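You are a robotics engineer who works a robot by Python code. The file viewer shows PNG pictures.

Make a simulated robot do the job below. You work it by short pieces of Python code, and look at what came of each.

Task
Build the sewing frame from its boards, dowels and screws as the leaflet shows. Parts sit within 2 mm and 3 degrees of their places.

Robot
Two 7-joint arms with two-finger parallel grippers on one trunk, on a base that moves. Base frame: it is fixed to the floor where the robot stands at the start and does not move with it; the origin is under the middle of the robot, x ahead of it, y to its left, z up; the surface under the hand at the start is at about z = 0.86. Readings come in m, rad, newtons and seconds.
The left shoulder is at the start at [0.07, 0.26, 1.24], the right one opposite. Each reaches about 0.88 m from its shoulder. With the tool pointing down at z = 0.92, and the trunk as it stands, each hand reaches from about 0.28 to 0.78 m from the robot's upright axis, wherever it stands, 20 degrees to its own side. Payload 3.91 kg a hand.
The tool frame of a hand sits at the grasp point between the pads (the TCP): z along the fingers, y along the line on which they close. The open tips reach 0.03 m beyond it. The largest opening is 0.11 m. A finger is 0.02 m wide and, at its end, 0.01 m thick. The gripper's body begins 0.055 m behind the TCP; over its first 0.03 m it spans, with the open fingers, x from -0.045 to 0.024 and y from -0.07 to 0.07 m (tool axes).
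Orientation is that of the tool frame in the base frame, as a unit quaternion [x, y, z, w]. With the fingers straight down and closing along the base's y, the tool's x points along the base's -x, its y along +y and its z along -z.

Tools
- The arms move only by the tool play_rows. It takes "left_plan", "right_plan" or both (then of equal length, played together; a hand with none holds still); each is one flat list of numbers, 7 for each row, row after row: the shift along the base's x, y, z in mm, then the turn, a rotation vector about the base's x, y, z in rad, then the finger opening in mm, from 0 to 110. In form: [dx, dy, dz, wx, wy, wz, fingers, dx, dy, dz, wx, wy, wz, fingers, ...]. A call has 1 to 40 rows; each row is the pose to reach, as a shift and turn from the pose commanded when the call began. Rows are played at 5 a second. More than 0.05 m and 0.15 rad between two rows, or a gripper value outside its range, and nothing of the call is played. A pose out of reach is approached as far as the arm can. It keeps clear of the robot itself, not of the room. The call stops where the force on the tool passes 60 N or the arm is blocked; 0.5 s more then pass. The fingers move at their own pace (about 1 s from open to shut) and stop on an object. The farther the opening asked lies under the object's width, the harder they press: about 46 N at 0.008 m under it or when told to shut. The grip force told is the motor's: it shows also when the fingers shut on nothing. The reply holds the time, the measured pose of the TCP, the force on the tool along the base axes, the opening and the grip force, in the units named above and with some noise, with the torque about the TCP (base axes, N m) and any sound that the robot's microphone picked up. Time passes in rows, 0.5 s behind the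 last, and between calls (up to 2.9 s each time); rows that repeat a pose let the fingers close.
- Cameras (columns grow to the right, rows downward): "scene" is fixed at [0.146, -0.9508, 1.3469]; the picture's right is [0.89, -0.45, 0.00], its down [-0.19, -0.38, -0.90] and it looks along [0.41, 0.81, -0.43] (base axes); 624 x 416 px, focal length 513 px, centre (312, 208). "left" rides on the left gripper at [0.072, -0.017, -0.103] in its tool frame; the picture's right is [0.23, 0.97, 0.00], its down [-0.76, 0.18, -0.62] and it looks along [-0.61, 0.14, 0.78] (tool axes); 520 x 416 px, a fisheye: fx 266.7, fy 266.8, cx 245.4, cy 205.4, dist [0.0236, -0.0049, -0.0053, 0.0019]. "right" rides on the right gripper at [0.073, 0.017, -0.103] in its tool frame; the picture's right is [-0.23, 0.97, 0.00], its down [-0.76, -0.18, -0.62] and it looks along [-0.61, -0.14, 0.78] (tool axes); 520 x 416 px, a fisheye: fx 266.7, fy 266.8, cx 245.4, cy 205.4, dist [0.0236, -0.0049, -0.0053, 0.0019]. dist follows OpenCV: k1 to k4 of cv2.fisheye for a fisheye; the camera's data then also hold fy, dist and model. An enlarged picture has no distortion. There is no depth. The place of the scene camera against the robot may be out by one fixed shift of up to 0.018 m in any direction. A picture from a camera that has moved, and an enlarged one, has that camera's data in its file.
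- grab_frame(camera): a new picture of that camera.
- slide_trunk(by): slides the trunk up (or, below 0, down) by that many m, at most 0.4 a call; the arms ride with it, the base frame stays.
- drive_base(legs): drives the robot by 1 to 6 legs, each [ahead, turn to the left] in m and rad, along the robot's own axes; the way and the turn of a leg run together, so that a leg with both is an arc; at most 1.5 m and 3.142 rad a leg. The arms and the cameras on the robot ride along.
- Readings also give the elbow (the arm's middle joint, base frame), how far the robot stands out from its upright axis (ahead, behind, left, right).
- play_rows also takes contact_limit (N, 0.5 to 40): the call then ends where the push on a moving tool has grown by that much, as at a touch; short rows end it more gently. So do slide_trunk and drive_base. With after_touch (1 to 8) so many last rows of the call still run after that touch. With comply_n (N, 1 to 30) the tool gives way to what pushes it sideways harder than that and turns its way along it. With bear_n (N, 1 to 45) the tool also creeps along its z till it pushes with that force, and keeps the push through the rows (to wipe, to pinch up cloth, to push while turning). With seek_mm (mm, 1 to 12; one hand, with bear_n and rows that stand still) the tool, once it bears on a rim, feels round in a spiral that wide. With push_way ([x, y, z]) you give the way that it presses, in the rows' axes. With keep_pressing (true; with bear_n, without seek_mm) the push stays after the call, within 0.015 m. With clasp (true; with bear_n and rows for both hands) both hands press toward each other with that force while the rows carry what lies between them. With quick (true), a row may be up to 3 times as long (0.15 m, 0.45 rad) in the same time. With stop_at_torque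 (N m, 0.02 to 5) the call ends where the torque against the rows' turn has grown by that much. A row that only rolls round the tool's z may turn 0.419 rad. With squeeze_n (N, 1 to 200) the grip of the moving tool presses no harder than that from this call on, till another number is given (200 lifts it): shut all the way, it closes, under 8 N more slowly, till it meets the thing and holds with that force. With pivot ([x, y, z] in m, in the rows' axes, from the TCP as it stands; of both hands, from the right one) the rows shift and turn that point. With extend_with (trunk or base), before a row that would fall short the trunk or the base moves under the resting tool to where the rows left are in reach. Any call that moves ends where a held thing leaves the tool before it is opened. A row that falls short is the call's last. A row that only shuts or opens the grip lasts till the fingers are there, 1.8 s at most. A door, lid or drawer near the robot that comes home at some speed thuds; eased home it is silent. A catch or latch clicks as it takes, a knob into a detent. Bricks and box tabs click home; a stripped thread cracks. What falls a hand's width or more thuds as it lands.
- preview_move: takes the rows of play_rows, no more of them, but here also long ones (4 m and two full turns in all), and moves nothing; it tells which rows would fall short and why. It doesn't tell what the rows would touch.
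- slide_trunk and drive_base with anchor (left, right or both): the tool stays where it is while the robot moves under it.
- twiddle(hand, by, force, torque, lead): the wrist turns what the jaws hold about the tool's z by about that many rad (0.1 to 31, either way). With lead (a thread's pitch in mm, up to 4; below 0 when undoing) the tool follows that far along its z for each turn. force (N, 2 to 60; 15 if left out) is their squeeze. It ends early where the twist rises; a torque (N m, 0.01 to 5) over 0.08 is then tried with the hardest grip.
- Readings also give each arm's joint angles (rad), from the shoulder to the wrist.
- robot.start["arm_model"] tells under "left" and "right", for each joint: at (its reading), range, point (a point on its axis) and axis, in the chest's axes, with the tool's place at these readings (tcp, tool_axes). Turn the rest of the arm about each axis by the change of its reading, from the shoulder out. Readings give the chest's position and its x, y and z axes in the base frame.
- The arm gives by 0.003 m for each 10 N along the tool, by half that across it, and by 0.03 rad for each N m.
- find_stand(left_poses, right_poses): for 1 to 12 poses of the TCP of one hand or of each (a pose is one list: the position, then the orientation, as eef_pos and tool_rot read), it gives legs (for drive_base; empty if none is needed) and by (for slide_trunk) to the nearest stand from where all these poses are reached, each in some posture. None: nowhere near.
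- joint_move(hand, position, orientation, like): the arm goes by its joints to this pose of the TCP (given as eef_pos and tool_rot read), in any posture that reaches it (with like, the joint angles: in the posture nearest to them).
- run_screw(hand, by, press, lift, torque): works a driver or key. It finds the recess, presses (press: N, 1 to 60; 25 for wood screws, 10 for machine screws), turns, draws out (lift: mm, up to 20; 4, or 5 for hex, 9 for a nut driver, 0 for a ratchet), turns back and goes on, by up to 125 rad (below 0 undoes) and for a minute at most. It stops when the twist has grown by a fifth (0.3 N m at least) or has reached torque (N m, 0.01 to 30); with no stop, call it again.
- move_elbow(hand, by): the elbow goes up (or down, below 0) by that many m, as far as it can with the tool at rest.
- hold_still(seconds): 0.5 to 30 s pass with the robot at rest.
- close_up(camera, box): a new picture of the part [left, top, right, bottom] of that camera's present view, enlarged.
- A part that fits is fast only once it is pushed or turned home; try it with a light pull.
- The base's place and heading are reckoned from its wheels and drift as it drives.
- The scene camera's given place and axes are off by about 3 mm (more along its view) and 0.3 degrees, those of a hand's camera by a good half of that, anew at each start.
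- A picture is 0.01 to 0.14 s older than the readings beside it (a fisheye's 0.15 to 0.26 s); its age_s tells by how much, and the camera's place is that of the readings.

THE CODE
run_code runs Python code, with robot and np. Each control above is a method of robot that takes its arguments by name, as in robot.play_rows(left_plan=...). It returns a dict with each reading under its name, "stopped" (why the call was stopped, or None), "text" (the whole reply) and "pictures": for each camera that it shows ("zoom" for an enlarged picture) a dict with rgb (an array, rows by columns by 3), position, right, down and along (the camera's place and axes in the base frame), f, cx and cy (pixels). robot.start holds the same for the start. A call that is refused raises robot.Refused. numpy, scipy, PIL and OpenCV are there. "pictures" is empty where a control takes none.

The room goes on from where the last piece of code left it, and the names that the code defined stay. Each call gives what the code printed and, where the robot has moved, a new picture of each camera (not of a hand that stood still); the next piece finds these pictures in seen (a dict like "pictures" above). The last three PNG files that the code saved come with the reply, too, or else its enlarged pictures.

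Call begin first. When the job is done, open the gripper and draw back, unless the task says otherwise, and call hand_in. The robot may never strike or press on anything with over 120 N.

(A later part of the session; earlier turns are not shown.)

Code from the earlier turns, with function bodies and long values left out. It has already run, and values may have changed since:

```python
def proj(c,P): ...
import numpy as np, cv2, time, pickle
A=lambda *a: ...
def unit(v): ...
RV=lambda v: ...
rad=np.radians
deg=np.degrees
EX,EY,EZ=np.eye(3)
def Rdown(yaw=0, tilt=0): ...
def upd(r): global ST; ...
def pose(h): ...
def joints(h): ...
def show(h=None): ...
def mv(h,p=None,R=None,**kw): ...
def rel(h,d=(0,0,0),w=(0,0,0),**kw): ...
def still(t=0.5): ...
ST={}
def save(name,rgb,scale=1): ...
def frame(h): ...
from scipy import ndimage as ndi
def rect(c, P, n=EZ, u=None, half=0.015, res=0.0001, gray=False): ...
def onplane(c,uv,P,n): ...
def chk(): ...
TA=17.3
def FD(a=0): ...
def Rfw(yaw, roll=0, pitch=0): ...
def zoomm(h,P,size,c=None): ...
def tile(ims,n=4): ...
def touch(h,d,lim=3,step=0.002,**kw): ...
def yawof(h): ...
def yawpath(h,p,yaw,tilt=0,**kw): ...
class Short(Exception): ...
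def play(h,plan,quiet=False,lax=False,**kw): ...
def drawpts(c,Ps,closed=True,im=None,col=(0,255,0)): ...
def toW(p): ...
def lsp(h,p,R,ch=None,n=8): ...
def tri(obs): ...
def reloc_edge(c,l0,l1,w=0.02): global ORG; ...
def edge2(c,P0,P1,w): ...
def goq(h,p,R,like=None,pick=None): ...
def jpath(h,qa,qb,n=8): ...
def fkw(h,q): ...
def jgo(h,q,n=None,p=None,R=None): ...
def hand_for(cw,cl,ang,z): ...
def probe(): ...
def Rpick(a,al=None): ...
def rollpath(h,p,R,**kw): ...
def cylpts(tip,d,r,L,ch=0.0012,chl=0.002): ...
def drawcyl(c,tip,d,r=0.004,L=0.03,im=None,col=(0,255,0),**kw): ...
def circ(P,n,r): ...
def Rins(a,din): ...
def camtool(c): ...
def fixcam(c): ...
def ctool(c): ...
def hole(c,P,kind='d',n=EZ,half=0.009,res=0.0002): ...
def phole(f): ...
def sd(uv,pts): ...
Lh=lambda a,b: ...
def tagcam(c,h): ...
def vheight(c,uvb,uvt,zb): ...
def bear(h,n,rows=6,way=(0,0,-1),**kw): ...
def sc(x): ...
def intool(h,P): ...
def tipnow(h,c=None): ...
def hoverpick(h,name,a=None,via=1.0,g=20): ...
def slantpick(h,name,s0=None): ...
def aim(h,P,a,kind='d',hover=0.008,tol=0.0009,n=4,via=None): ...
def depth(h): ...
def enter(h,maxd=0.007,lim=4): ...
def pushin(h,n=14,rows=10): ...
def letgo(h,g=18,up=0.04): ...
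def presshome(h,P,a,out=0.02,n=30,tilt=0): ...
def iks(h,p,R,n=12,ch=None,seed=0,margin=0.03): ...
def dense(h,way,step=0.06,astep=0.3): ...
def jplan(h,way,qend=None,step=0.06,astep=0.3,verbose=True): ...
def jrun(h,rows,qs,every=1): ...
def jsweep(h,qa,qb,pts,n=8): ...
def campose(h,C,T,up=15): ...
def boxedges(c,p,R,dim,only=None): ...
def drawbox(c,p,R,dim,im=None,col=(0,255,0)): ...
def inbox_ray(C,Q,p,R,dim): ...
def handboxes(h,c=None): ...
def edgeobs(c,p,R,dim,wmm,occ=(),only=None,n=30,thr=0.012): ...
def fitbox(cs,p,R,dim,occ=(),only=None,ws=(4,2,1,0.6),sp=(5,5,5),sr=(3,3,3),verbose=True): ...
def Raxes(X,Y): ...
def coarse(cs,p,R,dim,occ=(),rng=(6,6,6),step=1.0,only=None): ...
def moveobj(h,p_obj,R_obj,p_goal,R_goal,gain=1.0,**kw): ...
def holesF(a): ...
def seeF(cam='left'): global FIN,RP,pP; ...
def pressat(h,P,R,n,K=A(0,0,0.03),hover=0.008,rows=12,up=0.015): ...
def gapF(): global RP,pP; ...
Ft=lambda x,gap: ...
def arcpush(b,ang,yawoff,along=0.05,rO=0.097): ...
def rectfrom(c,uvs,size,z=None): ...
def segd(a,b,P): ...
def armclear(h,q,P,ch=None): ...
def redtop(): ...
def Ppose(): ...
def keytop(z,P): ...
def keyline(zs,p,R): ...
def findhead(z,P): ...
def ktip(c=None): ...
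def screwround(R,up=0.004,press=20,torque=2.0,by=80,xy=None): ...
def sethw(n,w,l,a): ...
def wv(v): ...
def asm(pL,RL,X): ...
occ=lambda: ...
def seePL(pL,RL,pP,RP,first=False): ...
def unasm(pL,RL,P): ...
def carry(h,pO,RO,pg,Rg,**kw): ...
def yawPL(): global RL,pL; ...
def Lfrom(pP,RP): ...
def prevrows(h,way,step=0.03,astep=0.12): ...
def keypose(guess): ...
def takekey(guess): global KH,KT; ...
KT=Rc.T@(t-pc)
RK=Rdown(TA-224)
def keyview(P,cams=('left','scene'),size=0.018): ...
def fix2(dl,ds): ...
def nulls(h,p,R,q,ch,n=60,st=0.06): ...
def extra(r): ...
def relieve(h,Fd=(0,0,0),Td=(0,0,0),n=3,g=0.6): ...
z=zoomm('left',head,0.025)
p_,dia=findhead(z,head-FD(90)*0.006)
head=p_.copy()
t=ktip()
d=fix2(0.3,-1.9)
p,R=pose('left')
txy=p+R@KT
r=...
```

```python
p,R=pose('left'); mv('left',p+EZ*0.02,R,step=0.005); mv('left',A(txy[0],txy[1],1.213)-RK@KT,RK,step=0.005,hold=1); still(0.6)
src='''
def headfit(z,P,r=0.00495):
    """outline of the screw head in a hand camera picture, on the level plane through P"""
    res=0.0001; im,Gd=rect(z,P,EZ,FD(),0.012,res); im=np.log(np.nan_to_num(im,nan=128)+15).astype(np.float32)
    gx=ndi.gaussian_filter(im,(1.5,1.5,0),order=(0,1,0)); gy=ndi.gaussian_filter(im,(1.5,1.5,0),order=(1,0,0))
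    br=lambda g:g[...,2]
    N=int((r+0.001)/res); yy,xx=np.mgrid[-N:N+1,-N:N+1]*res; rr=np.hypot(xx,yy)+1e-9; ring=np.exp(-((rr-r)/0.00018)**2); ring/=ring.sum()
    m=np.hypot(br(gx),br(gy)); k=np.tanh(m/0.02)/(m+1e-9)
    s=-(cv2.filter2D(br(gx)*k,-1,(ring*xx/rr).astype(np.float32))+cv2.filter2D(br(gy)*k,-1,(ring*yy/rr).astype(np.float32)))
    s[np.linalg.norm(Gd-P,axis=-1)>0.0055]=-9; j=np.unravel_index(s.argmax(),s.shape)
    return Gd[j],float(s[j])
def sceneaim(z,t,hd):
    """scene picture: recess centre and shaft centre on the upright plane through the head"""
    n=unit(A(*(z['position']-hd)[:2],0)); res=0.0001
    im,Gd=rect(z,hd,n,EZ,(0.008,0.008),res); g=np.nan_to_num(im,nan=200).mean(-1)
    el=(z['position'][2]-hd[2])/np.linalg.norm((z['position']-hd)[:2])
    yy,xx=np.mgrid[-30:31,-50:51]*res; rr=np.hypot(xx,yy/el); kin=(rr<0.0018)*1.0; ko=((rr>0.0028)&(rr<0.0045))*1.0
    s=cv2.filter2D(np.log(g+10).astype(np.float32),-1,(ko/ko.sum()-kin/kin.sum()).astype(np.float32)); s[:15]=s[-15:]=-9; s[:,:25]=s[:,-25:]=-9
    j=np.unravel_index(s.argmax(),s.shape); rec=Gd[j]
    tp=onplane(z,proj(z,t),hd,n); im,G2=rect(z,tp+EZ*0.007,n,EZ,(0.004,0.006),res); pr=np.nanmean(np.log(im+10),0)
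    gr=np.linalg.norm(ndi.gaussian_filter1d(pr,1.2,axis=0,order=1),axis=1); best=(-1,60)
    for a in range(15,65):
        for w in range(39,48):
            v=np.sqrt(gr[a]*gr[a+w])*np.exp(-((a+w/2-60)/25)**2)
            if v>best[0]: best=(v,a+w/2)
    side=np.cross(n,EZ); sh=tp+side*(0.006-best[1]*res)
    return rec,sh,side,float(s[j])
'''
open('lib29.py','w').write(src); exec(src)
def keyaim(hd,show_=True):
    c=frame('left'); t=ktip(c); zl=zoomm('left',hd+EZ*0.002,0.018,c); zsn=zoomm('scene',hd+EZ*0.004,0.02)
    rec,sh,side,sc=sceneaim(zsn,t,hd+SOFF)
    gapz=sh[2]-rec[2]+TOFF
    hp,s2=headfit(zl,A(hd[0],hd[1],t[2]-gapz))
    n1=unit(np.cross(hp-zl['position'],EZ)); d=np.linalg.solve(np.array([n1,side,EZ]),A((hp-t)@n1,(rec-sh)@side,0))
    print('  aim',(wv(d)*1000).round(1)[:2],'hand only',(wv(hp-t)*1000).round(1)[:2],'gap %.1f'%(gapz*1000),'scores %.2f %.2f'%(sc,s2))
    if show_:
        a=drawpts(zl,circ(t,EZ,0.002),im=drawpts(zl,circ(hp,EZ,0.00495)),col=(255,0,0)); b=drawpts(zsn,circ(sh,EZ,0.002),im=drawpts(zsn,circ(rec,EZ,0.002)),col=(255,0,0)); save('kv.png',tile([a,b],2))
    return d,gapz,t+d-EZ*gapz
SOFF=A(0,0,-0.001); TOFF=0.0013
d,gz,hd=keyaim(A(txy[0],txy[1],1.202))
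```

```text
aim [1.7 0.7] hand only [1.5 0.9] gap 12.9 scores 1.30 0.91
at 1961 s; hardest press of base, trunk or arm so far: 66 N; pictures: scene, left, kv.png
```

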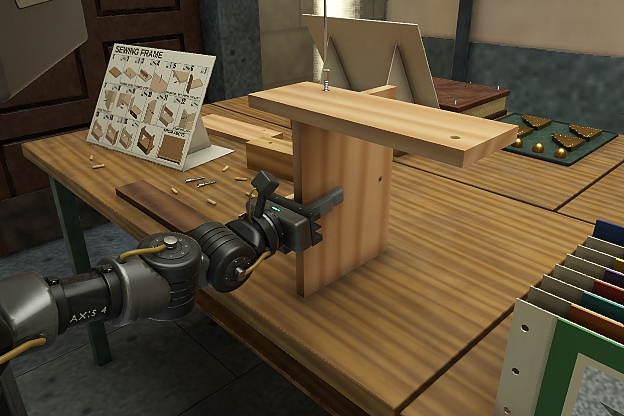

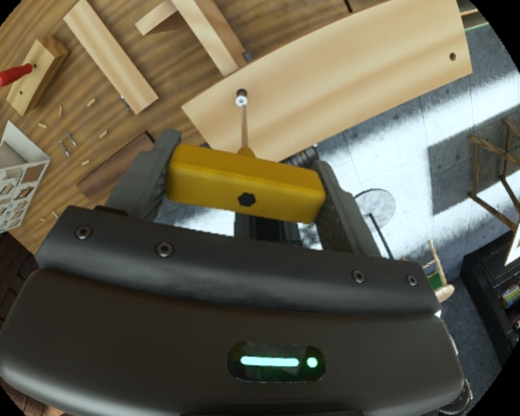

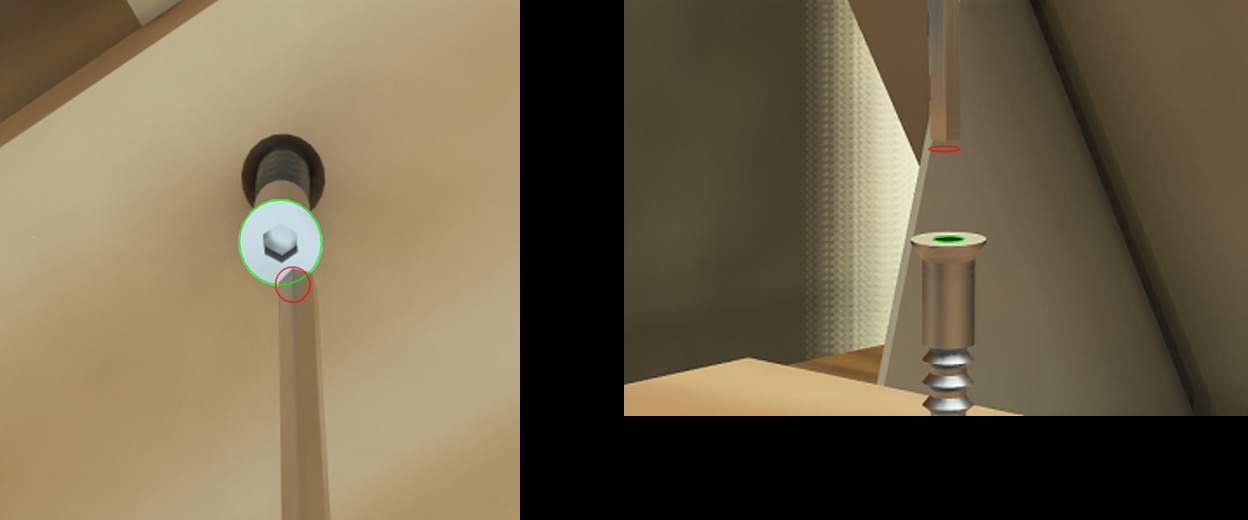

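```python
KT=KT+A(-0.0001,0.0004,0)
src='''
def spin(ang,n=None,**kw):
    """turns the left hand about the upright through the key's tip (ang<0: clockwise)"""
    p,R=pose('left'); n=n or max(1,int(np.ceil(abs(ang)/0.14))); plan=[]
    for i in range(1,n+1): plan+=[0,0,0,0,0,float(ang*i/n),0]
    return play('left',plan,pivot=[float(x) for x in R@KT],**kw)
def keycentre(hd,gap=0.004,tol=0.00035,n=5):
    for i in range(n):
        still(0.5); d,gz,hd=keyaim(hd)
        assert np.linalg.norm(d)<0.006
        if (np.linalg.norm(d)<tol and gz<gap+0.002) or i==n-1: break
        rel('left',d*(1 if np.linalg.norm(d)>0.001 else 0.8)+EZ*(gap-gz),step=0.003,hold=1)
    return hd,pose('left')[0][2]-gz
'''
open('lib30.py','w').write(src); exec(src)
YS=-70
yawpath('left',hd+EZ*0.012-RK@KT,TA-224)
spin(rad(224+YS)); p,R=pose('left'); mv('left',hd+EZ*0.010-Rdown(TA+YS)@KT,Rdown(TA+YS),hold=1); show('left')
hd,ztop=keycentre(hd)
r=touch('left',(0,0,ztop-0.004-pose('left')[0][2]),2.5,step=0.001); still(0.5); print(r['stopped'] is not None,'sunk %.1f'%((ztop-pose('left')[0][2])*1000),ST['left_mean force'])
save('a.png',zoomm('scene',hd,0.02)['rgb'])
```

```text
left p [ 0.4836 -0.3212  1.339 ] z [ 0.002 -0.001 -1.   ] x [-0.608  0.794 -0.002] F [-0.4, 0.5, -0.2] T [-0.01, 0.0, 0.0] gap 0.0752 gf 44.8 q [ 2.23  0.24 -1.86  1.94 -1.22  0.55  2.62]
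  aim [-0.1  2. ] hand only [-0.4  2.4] gap 9.8 scores 1.27 0.88
  aim [-0.6  0.4] hand only [-0.7  0.5] gap 3.8 scores 1.37 0.82
  aim [0.2 0. ] hand only [0.2 0.1] gap 4.4 scores 1.31 0.80
True sunk 1.8 [0.11, 0.1, -0.17]
at 1972 s; hardest press of base, trunk or arm so far: 66 N; pictures: scene, left, kv.png, a.png
```

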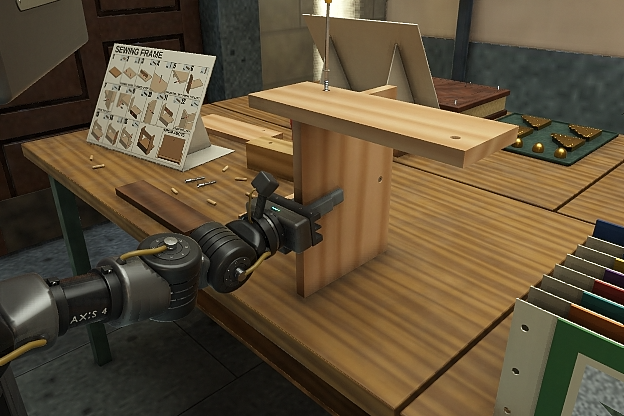

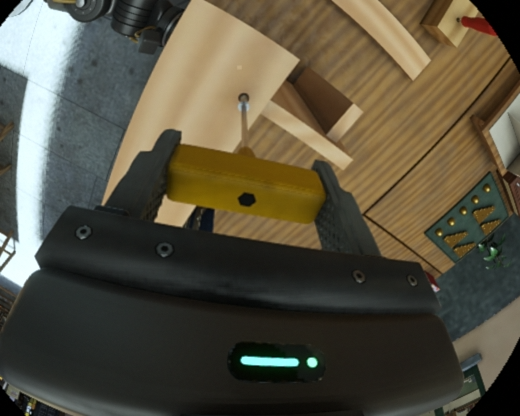

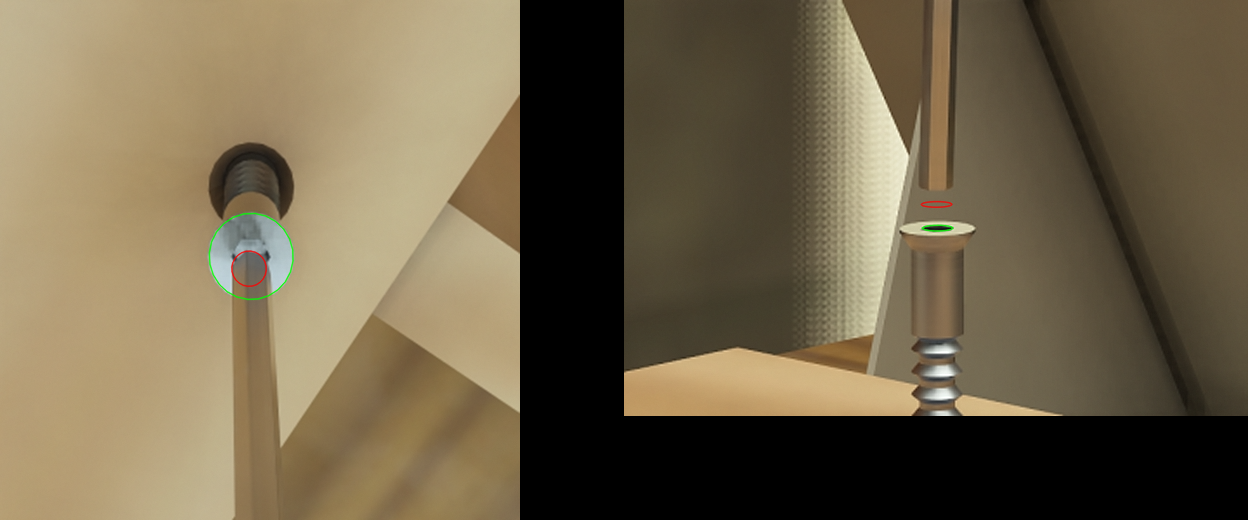

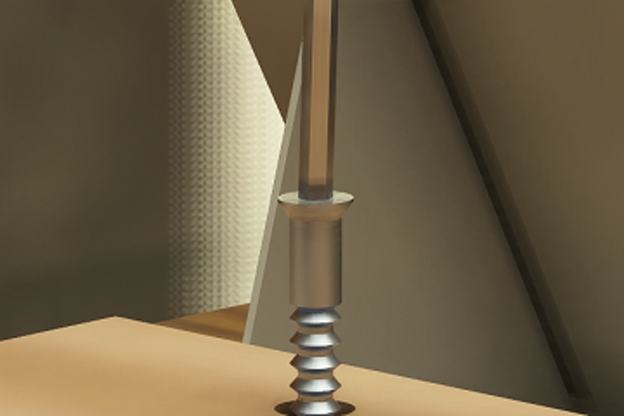

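```python
def sunk(): return (ztop-pose('left')[0][2])*1000
bear('left',4,4); print('%.1f'%sunk())
for i in range(4):
    spin(-0.3,5,bear_n=4,push_way=[0,0,-1]); print('%.1f'%sunk(),ST['left_force'],ST['left_wrist_torque'])
save('a.png',zoomm('scene',hd,0.02)['rgb'])
```

```text
1.9
0.9 [0.2, -0.8, 4.3] [-0.08, -0.05, -0.01]
1.4 [0.5, 0.2, 0.4] [-0.03, -0.03, 0.0]
3.2 [0.0, 0.6, 3.7] [-0.05, 0.0, 0.16]
3.8 [-0.4, -0.7, 2.8] [-0.09, -0.01, 0.22]
at 1979 s; hardest press of base, trunk or arm so far: 66 N; pictures: scene, left, a.png
```

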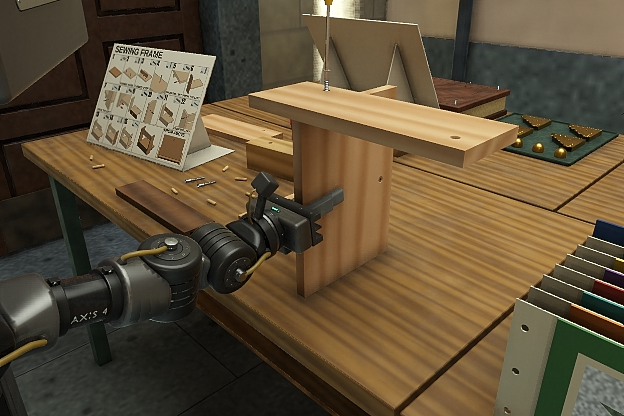

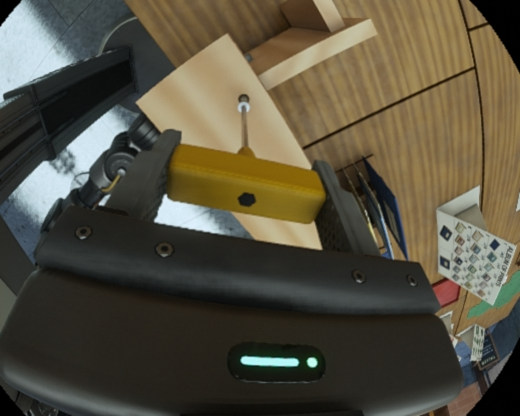

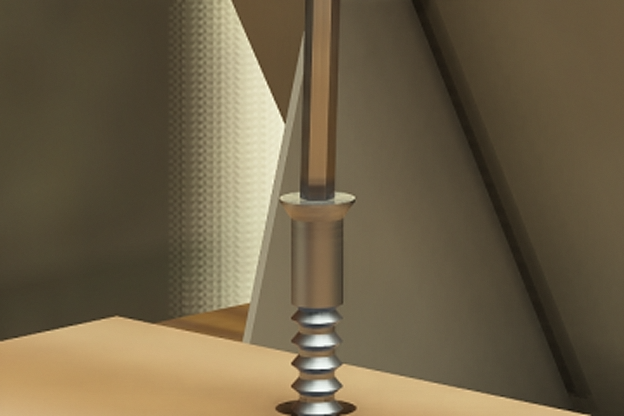

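```python
src='''
def turnto(q7=-2.62,n=12,lim=None):
    z0=pose('left')[0][2]; a=joints('left')[6]-q7; kw={} if lim is None else {'stop_at_torque':lim}
    bear('left',n,3); z0=pose('left')[0][2]; q0=joints('left')[6]
    r=spin(-a,int(np.ceil(a/0.14)),bear_n=n,push_way=[0,0,-1],**kw)
    print('  turned %.2f sank %.1f'%(q0-joints('left')[6],(z0-pose('left')[0][2])*1000),'F',ST['left_force'],'T',ST['left_wrist_torque'],'q',joints('left').round(2),r['stopped'] or '')
    return r
def backstroke(hd,back=302):
    spin(rad(1.5),1); p,R=pose('left'); t=p+R@KT
    rel('left',EZ*0.011,step=0.004); y=yawof('left'); spin(rad(back-1.5))
    R=Rdown(y+back-1.5); hd=A(hd[0],hd[1],t[2]+0.002); mv('left',hd+EZ*0.006-R@KT,R,hold=1); return hd
def seat(hd):
    hd,zt=keycentre(hd); sk=lambda:(zt-pose('left')[0][2])*1000
    touch('left',(0,0,zt-0.0045-pose('left')[0][2]),2.5,step=0.001); bear('left',4,4); log=[round(sk(),1)]
    for i in range(7):
        spin(-0.2,4,bear_n=4,push_way=[0,0,-1]); log.append((round(sk(),1),ST['left_wrist_torque'][2]))
        if ST['left_wrist_torque'][2]>0.1 and sk()>2.2: break
        assert sk()<6.5
    else: raise Short('not seated %s'%log)
    print('  seat',log); return hd
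'''
open('lib31.py','w').write(src); exec(src)
turnto()
for k in range(2):
    hd=backstroke(hd); hd=seat(hd); turnto()
print(toW(hd)); save('a.png',zoomm('scene',hd,0.02)['rgb']); show('right')
```

```text
turned 4.04 sank 1.9 F [0.3, 0.8, 10.9] T [0.04, 0.04, 0.25] q [ 2.36  0.18 -2.1   1.99 -0.92  0.56 -2.57] 
  aim [-0.1  0.7] hand only [0.1 0.4] gap 5.3 scores 1.17 0.80
  aim [ 0.5 -0.3] hand only [ 0.4 -0.1] gap 3.0 scores 1.25 0.80
  aim [-0.4  0.2] hand only [-0.3  0.1] gap 5.4 scores 1.20 0.80
  aim [-0.1 -0. ] hand only [-0.  -0.2] gap 3.2 scores 1.27 0.80
  seat [np.float64(3.0), (np.float64(3.1), 0.25)]
  turned 4.99 sank 2.3 F [-1.0, 0.0, 10.2] T [-0.05, 0.05, 0.37] q [ 2.33  0.2  -2.06  1.99 -0.97  0.55 -2.57] 
  aim [ 2.1 -1.9] hand only [0.7 0.2] gap 4.9 scores 1.15 0.78
  aim [-1.9  2.3] hand only [-2.2  2.8] gap 2.2 scores 1.20 0.84
  aim [-0.6  0.8] hand only [-0.6  0.8] gap 5.1 scores 1.18 0.82
  aim [ 0.3 -0.2] hand only [ 0.3 -0.2] gap 4.3 scores 1.18 0.80
  seat [np.float64(4.6), (np.float64(4.7), 0.38)]
  turned 5.02 sank 1.1 F [-0.1, 0.5, 10.9] T [-0.02, 0.02, 0.42] q [ 2.34  0.18 -2.1   1.99 -0.94  0.56 -2.56] 
[ 0.3564 -0.4542  1.1963]
right p [ 0.4715 -0.3248  1.0145] z [0.946 0.286 0.155] x [-0.149 -0.042  0.988] F [-0.2, -0.5, -7.0] T [0.48, 0.0, -0.44] gap 0.0177 gf 46.0 q [-0.16 -0.12 -0.61  1.52  0.    0.28  2.94]
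at 2042 s; hardest press of base, trunk or arm so far: 66 N; pictures: scene, left, kv.png, a.png
```

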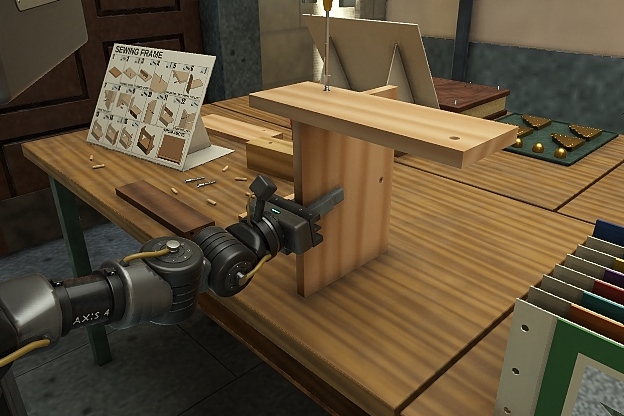

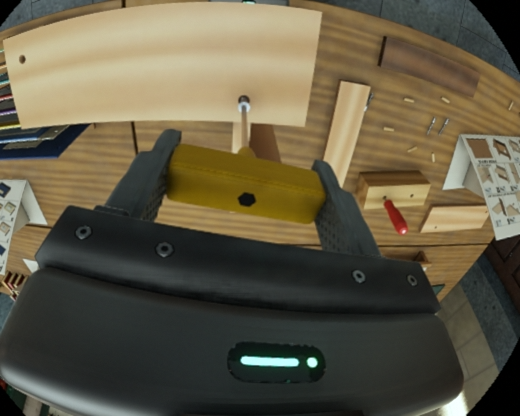

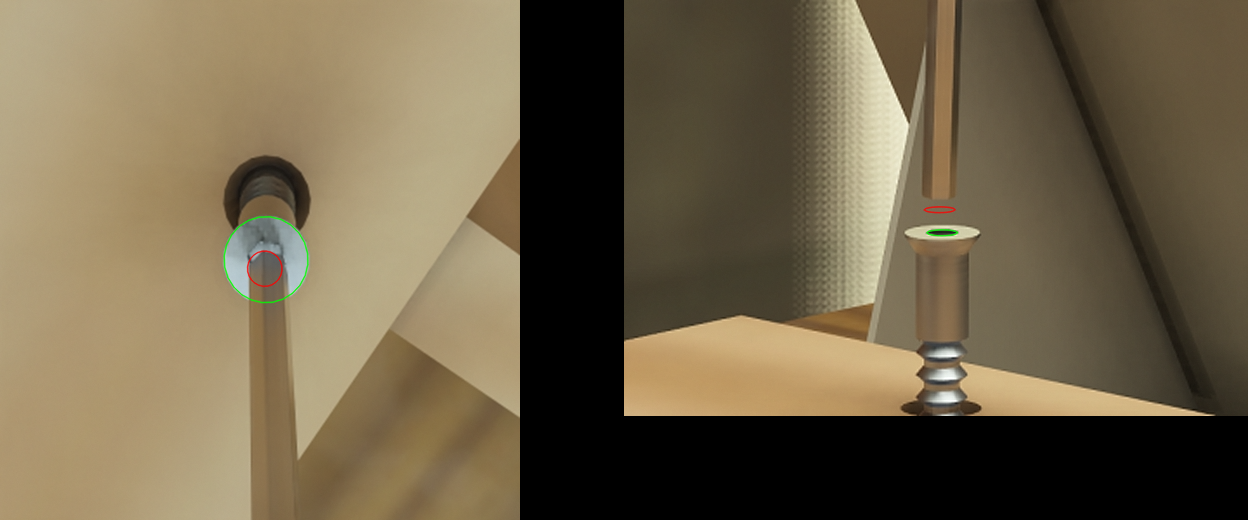

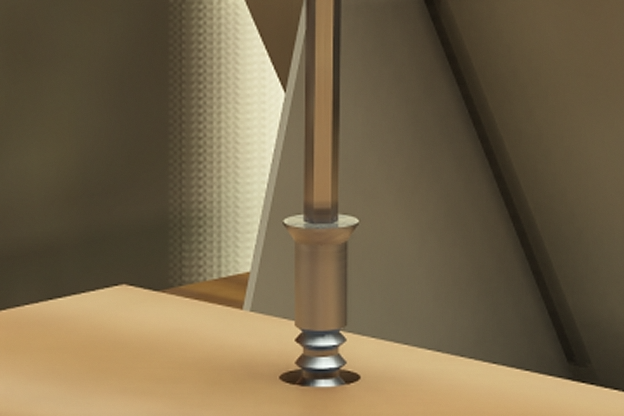

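```python
def fixright(pitch=0.04,thr=0.085):
    p,R=pose('right')
    if R[2,2]<thr: return
    yaw=deg(np.arctan2(R[:,2]@FD(90),R[:,2]@FD())); Rn=Rfw(yaw,0,-deg(pitch-0.02)); pad=p+R[:,2]*0.005
    mv('right',pad-Rn[:,2]*0.005-EZ*0.0005,Rn,astep=0.012,hold=2,lax=True)
    relieve('right',(0,0,0),Rn[:,2]*0.4,n=3); p,R=pose('right'); print('  right',toW(p),R[:,2].round(3),joints('right').round(2))
hd=backstroke(hd); fixright(); hd=seat(hd); turnto()
for k in range(2):
    hd=backstroke(hd); fixright(); hd=seat(hd); turnto()
print(toW(hd)); save('a.png',zoomm('scene',hd,0.02)['rgb']); show('right')
```

```text
strain [ 0.8 -0.4 -4.2] [ 0.32 -1.08 -0.1 ]
  strain [-1.  -1.  -4.1] [ 0.12 -0.72 -0.08]
  strain [-0.7  0.  -6.4] [ 0.07 -0.36  0.08]
  right [ 0.3443 -0.4543  1.0153] [0.953 0.297 0.064] [-0.19 -0.13 -0.6   1.59  0.    0.14  2.93]
  aim [-0.8 -0.1] hand only [-0.9  0.1] gap 5.2 scores 1.19 0.81
  aim [-0.2  0.2] hand only [ 0.  -0.1] gap 4.5 scores 1.22 0.81
  seat [np.float64(3.6), (np.float64(2.6), 0.41)]
  turned 5.02 sank 3.5 F [-0.5, 0.4, 10.8] T [-0.09, 0.08, 0.5] q [ 2.31  0.2  -2.05  2.   -0.98  0.53 -2.57] 
  aim [2.1 0.1] hand only [ 2.3 -0.2] gap 6.8 scores 1.15 0.78
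  aim [-0.2  0.2] hand only [-0.4  0.5] gap 3.5 scores 1.29 0.82
  seat [np.float64(2.7), (np.float64(2.8), 0.49)]
  turned 5.02 sank 2.7 F [-0.1, 1.2, 10.6] T [0.09, 0.02, 0.59] q [ 2.34  0.18 -2.1   2.   -0.92  0.53 -2.56] 
  strain [ 2.1 -0.2 -5.4] [ 0.13 -1.16 -0.15]
  strain [-1.1 -0.7 -5.8] [ 0.13 -0.51 -0.05]
  strain [-2.7 -1.5 -5.3] [-0.03 -0.38 -0.15]
  right [ 0.343  -0.4532  1.014 ] [0.956 0.291 0.046] [-0.2  -0.13 -0.6   1.6   0.01  0.11  2.92]
  aim [1.5 0.1] hand only [1.4 0.2] gap 4.8 scores 1.22 0.81
  aim [-0.  -0.4] hand only [ 0.1 -0.5] gap 5.5 scores 1.27 0.81
  aim [-0.4  0.4] hand only [-0.2  0.2] gap 2.7 scores 1.26 0.83
  aim [ 1.5 -2.9] hand only [ 0.  -0.4] gap 5.5 scores 1.25 0.81
  aim [-2.2  3.1] hand only [-2.   2.8] gap 4.5 scores 1.28 0.84
Traceback (most recent call last):
  File "code207", line 9, in <module>
    hd=backstroke(hd); fixright(); hd=seat(hd); turnto()
                                      ~~~~^^^^
Short: not seated [np.float64(-0.3), (np.float64(0.4), 0.03), (np.float64(0.8), 0.0), (np.float64(0.6), -0.02), (np.float64(0.2), 0.02), (np.float64(0.2), 0.02), (np.float64(1.4), 0.01), (np.float64(0.7), 0.02)]
at 2132 s; hardest press of base, trunk or arm so far: 66 N; pictures: scene, right, left, kv.png
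```

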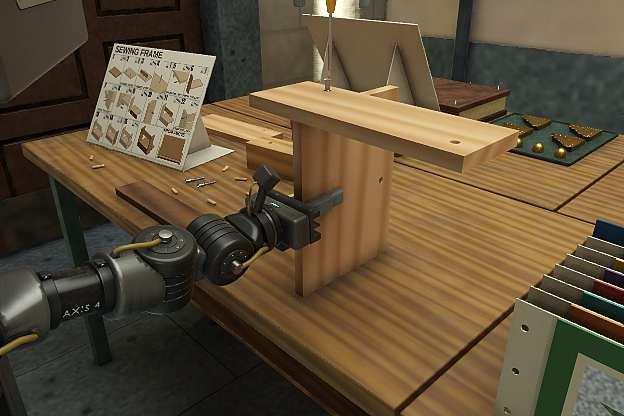

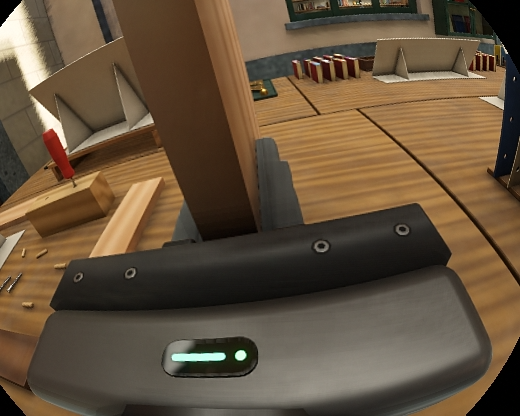

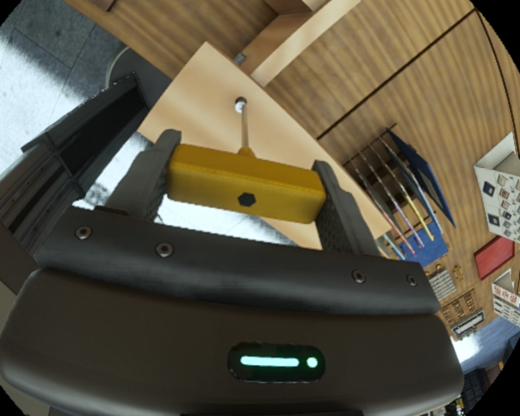

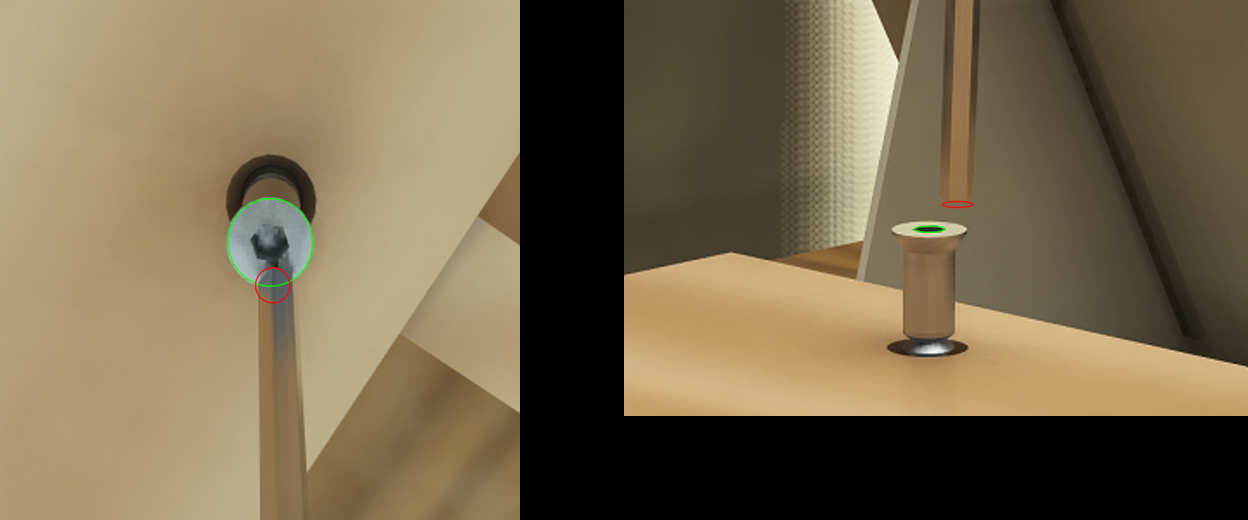

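```python
src='''
def keyaim(hd,show_=True):
    c=frame('left'); t=ktip(c); zl=zoomm('left',hd+EZ*0.002,0.018,c); zsn=zoomm('scene',hd+EZ*0.004,0.02)
    rec,sh,side,sc=sceneaim(zsn,t,hd+SOFF)
    gapz=sh[2]-rec[2]+TOFF
    hp,s2=headfit(zl,A(hd[0],hd[1],t[2]-gapz))
    n1=unit(np.cross(hp-zl['position'],EZ)); d=np.linalg.solve(np.array([n1,side,EZ]),A((hp-t)@n1,(rec-sh)@side,0))
    d2=hp-t; d2[2]=0
    AIMLOG.append('(%.1f %.1f|%.1f %.1f g%.1f)'%(*(wv(d)*1000)[:2],*(wv(d2)*1000)[:2],gapz*1000))
    assert s2>0.55 and sc>0.6,(s2,sc)
    d=(d+d2)/2 if np.linalg.norm(d-d2)<0.001 else d2
    if show_:
        a=drawpts(zl,circ(t,EZ,0.002),im=drawpts(zl,circ(hp,EZ,0.00495)),col=(255,0,0)); b=drawpts(zsn,circ(sh,EZ,0.002),im=drawpts(zsn,circ(rec,EZ,0.002)),col=(255,0,0)); save('kv.png',tile([a,b],2))
    return d,gapz,t+d-EZ*gapz
def keycentre(hd,gap=0.004,tol=0.00045,n=8):
    AIMLOG.clear()
    for i in range(n):
        still(0.5); d,gz,hd=keyaim(hd)
        assert np.linalg.norm(d)<0.006
        if (np.linalg.norm(d)<tol and gz<gap+0.0025): break
        rel('left',d*(1 if np.linalg.norm(d)>0.001 else 0.7)+EZ*(gap-gz)*(0.5 if abs(gap-gz)<0.002 else 1),step=0.003,hold=1)
    else: raise Short('no aim '+' '.join(AIMLOG))
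    print('  aim',len(AIMLOG),AIMLOG[-1])
    return hd,pose('left')[0][2]-gz
'''
open('lib32.py','w').write(src); exec(src); AIMLOG=[]
hd=A(hd[0],hd[1],ktip()[2]-0.001)
rel('left',EZ*0.008,step=0.004); spin(2.62-joints('left')[6]); y=yawof('left'); mv('left',hd+EZ*0.008-Rdown(y)@KT,Rdown(y),hold=1)
hd=seat(hd); turnto()
for k in range(3):
    hd=backstroke(hd); fixright(); hd=seat(hd); turnto()
print(toW(hd)); save('a.png',zoomm('scene',hd,0.02)['rgb']); show('right')
```

```text
Traceback (most recent call last):
  File "code208", line 29, in <module>
    hd=seat(hd); turnto()
Short: no aim (2.4 -4.8|0.8 -2.1 g7.2) (0.7 0.7|1.2 -0.2 g6.0) (-1.2 0.2|-1.0 -0.2 g3.1) (-0.6 0.6|-0.6 0.7 g1.9) (0.9 0.3|0.8 0.4 g3.0) (0.1 -0.7|0.1 -0.8 g4.4) (0.1 -0.6|0.2 -0.7 g4.3) (0.4 0.2|0.1 0.6 g3.4)
at 2144 s; hardest press of base, trunk or arm so far: 66 N; pictures: scene, left, kv.png
```

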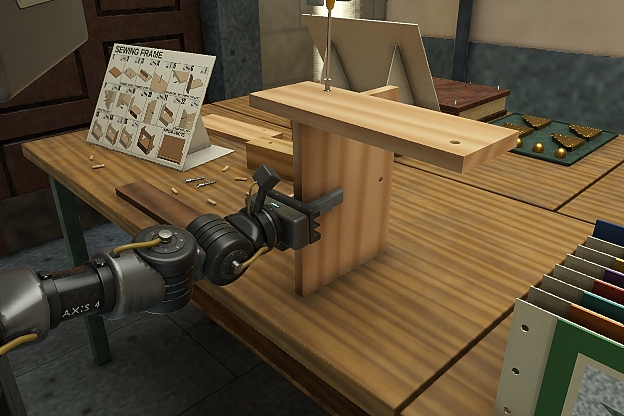

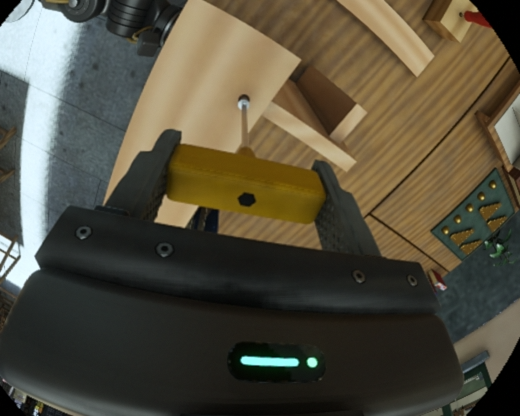

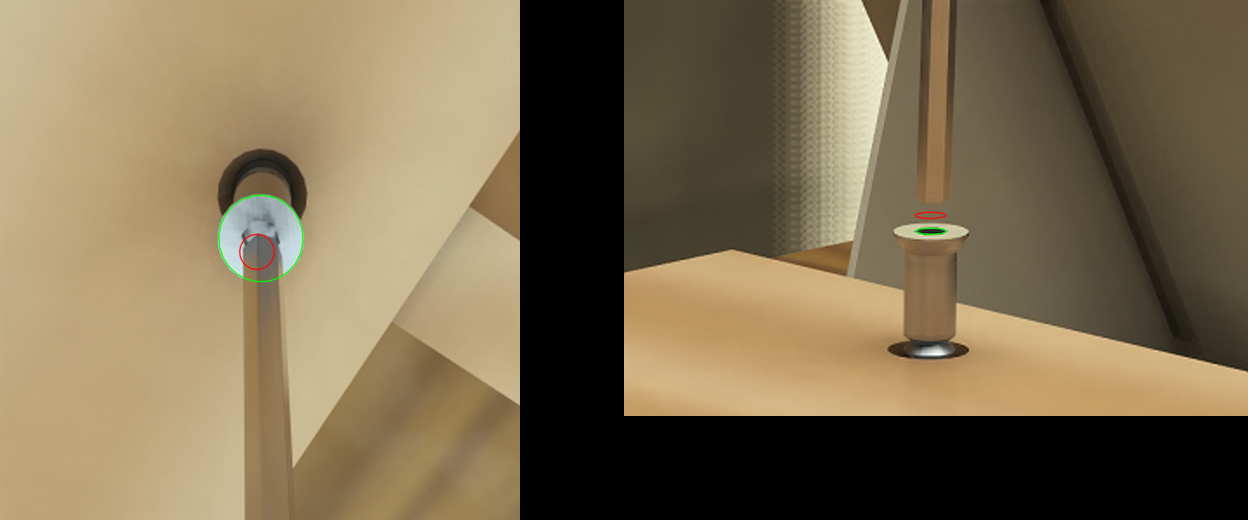

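```python
KT=KT+A(0,0.00035,0)
src=src.replace("np.linalg.norm(d)<tol and","np.linalg.norm(d)<tol+0.00007*i and"); open('lib32.py','w').write(src); exec(src)
hd=seat(hd); turnto()
for k in range(3):
    hd=backstroke(hd); fixright(); hd=seat(hd); turnto()
print(toW(hd)); save('a.png',zoomm('scene',hd,0.02)['rgb']); show('right')
```

```text
aim 1 (-0.2 0.2|-0.2 0.2 g4.0)
  seat [np.float64(4.2), (np.float64(2.7), 0.57)]
  turned 4.99 sank 1.5 F [1.6, -1.6, 11.0] T [-0.2, -0.08, 0.66] q [ 2.32  0.17 -2.09  2.   -0.93  0.52 -2.55] 
  aim 4 (-0.5 0.0|-0.6 0.2 g1.9)
Traceback (most recent call last):
  File "code209", line 5, in <module>
    hd=backstroke(hd); fixright(); hd=seat(hd); turnto()
                                      ~~~~^^^^
Short: not seated [np.float64(0.7), (np.float64(1.4), 0.01), (np.float64(1.4), -0.03), (np.float64(1.9), 0.01), (np.float64(0.9), 0.02), (np.float64(0.8), 0.01), (np.float64(1.4), 0.03), (np.float64(1.9), 0.0)]
at 2184 s; hardest press of base, trunk or arm so far: 66 N; pictures: scene, right, left, kv.png
```

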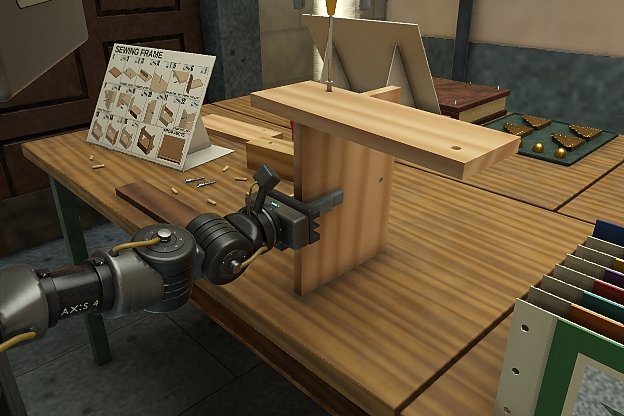

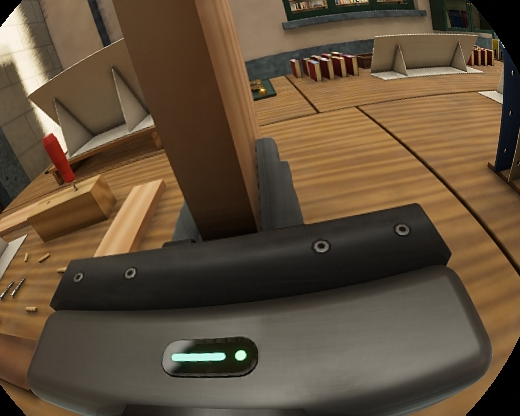

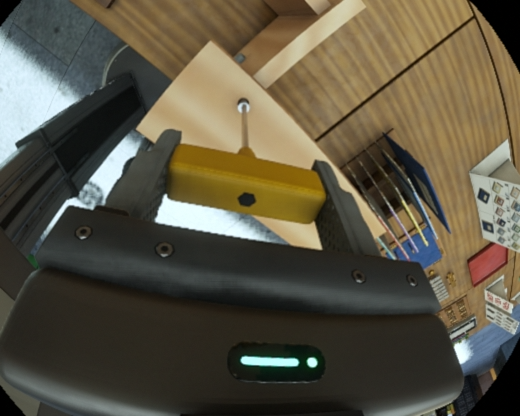

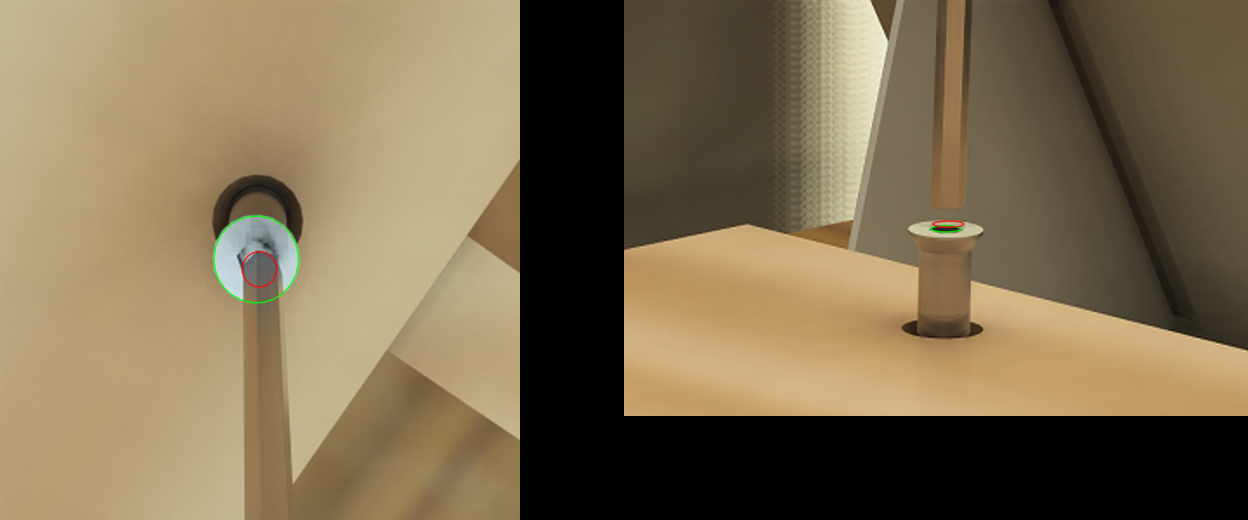

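```python
src='''
def reset(hd):
    hd=A(hd[0],hd[1],hd[2]); rel('left',EZ*0.007,step=0.004); return hd
def seat(hd,tries=5):
    for tr in range(tries):
        hd,zt=keycentre(hd); sk=lambda:float((zt-pose('left')[0][2])*1000); q0=joints('left')[6]
        touch('left',(0,0,zt-0.0045-pose('left')[0][2]),2.5,step=0.001); bear('left',4,4); log=[round(sk(),1)]
        for i in range(6):
            spin(-0.2,3,bear_n=4,push_way=[0,0,-1]); log.append((round(sk(),1),ST['left_wrist_torque'][2]))
            if ST['left_wrist_torque'][2]>0.12 and sk()>1.8: print('  seat',log); return hd
            assert sk()<7.5
        print('  not seated',log); rel('left',EZ*0.006,step=0.003); spin(q0-joints('left')[6]); y=yawof('left'); mv('left',hd+EZ*0.005-Rdown(y)@KT,Rdown(y),hold=1)
    raise Short('not seated')
'''
open('lib33.py','w').write(src); exec(src)
rel('left',EZ*0.008,step=0.004); spin(2.62-joints('left')[6]); y=yawof('left'); mv('left',hd+EZ*0.006-Rdown(y)@KT,Rdown(y),hold=1)
still(0.5); show('right'); p,R=pose('right'); print('lean',R[:,0]@np.cross(EZ,unit(A(R[0,2],R[1,2],0))),toW(p))
```

```text
right p [ 0.4701 -0.325   1.0161] z [0.959 0.279 0.052] x [-0.041 -0.046  0.998] F [-0.3, 0.0, -10.4] T [0.33, 0.16, -0.1] gap 0.0179 gf 45.9 q [-0.2  -0.14 -0.58  1.59  0.    0.13  2.94]
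lean -0.03263088020270717 [ 0.3448 -0.4553  1.0161]
at 2188 s; hardest press of base, trunk or arm so far: 66 N; pictures: scene, left
```

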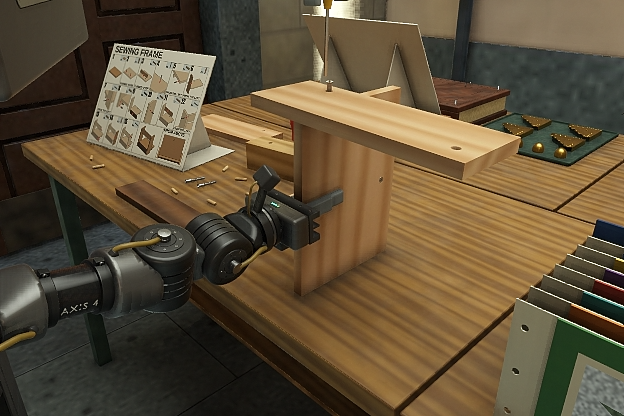

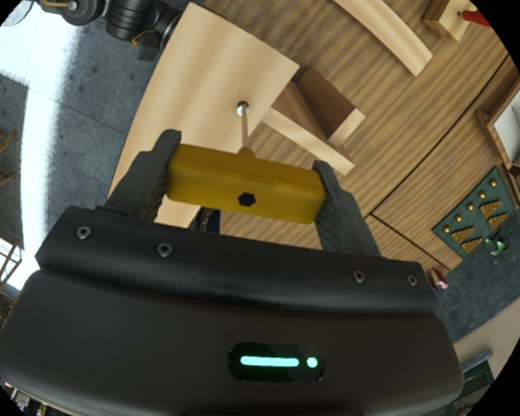

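```python
def fixright(hd,force=False):
    p,R=pose('right'); lat=np.cross(EZ,unit(A(R[0,2],R[1,2],0))); lean=R[:,0]@lat; still(0.5); Fz=ST['right_mean force'][2]
    if not force and R[2,2]<0.10 and abs(lean)<0.018 and Fz>-8: return hd
    rel('left',EZ*0.006); w=np.cross(EZ,lat)*lean*1.0; w=-w if (RV(w)@R)[:,0]@lat*np.sign(lean)>abs(lean) else w
    dp=(R[2,2]-0.03) if R[2,2]>0.10 else 0
    mv('right',p,RV(w+lat*dp)@R,astep=0.012,hold=2,lax=True)
    if dp: relieve('right',(0,0,0),R[:,2]*0.4,n=2)
    for i in range(4):
        still(0.5); Fz=ST['right_mean force'][2]
        if Fz>-1.5: break
        rel('right',EZ*(Fz*0.00025-0.0005),step=0.001,hold=1,lax=True)
    p2,R2=pose('right'); l2=R2[:,0]@lat; print('  right',toW(p2).round(4),R2[:,2].round(3),'lean %.3f'%l2,ST['right_force'],ST['right_wrist_torque'])
    d=p2-p; d[2]=0; hd=hd+d+lat*(l2-lean)*0.17; y=yawof('left'); mv('left',hd+EZ*0.009-Rdown(y)@KT,Rdown(y),hold=1); return hd
hd=fixright(hd,True)
hd=seat(hd); turnto()
for k in range(2):
    hd=backstroke(hd); hd=fixright(hd); hd=seat(hd); turnto()
print(toW(hd)); save('a.png',zoomm('scene',hd,0.02)['rgb']); show('right')
```

```text
right [ 0.3439 -0.4541  1.0148] [0.957 0.284 0.056] lean -0.002 [2.9, 1.9, 4.0] [0.35, 0.12, 0.01]
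  aim 4 (-0.5 0.1|-0.3 -0.4 g4.9)
  not seated [0.1, (-0.6, 0.01), (-1.1, 0.01), (0.1, 0.01), (-0.6, 0.01), (-0.6, -0.02), (-0.3, 0.02)]
  aim 4 (0.5 0.1|0.7 -0.1 g3.2)
  seat [1.6, (3.2, 0.69)]
  turned 4.98 sank 0.7 F [0.9, -1.2, 11.1] T [-0.16, -0.06, 0.76] q [ 2.31  0.18 -2.09  2.   -0.94  0.51 -2.56] 
  right [ 0.3451 -0.4527  1.0155] [0.958 0.28  0.057] lean -0.006 [-1.1, 0.5, 3.3] [0.4, 0.19, 0.14]
  aim 4 (0.6 0.0|0.7 -0.1 g4.1)
  seat [1.3, (3.1, 0.7)]
  turned 5.02 sank 2.7 F [1.4, -1.7, 9.5] T [-0.17, -0.1, 0.82] q [ 2.29  0.19 -2.06  2.   -0.97  0.51 -2.56] 
  right [ 0.3442 -0.453   1.0151] [0.958 0.281 0.059] lean -0.002 [-1.0, 0.2, 2.9] [0.37, 0.14, 0.15]
  aim 4 (-0.2 0.8|0.1 0.3 g5.5)
  not seated [-0.2, (-0.3, 0.0), (-0.3, 0.05), (-0.3, 0.0), (-1.9, 0.03), (-3.0, -0.01), (-3.0, 0.04)]
  aim 2 (0.4 0.2|0.3 0.4 g4.0)
  seat [6.5, (6.6, 0.84)]
  turned 4.99 sank -0.4 F [-0.9, -1.8, 10.6] T [-0.09, 0.09, 0.91] q [ 2.27  0.2  -2.05  2.01 -0.99  0.49 -2.56] 
[ 0.354  -0.4559  1.1817]
right p [ 0.4697 -0.3213  1.0147] z [0.964 0.26  0.056] x [-0.051 -0.027  0.998] F [1.4, 2.0, -11.3] T [0.51, 0.09, -0.89] gap 0.0179 gf 45.9 q [-0.21 -0.16 -0.58  1.58  0.02  0.14  2.91]
at 2308 s; hardest press of base, trunk or arm so far: 66 N; pictures: scene, right, left, kv.png, a.png
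```

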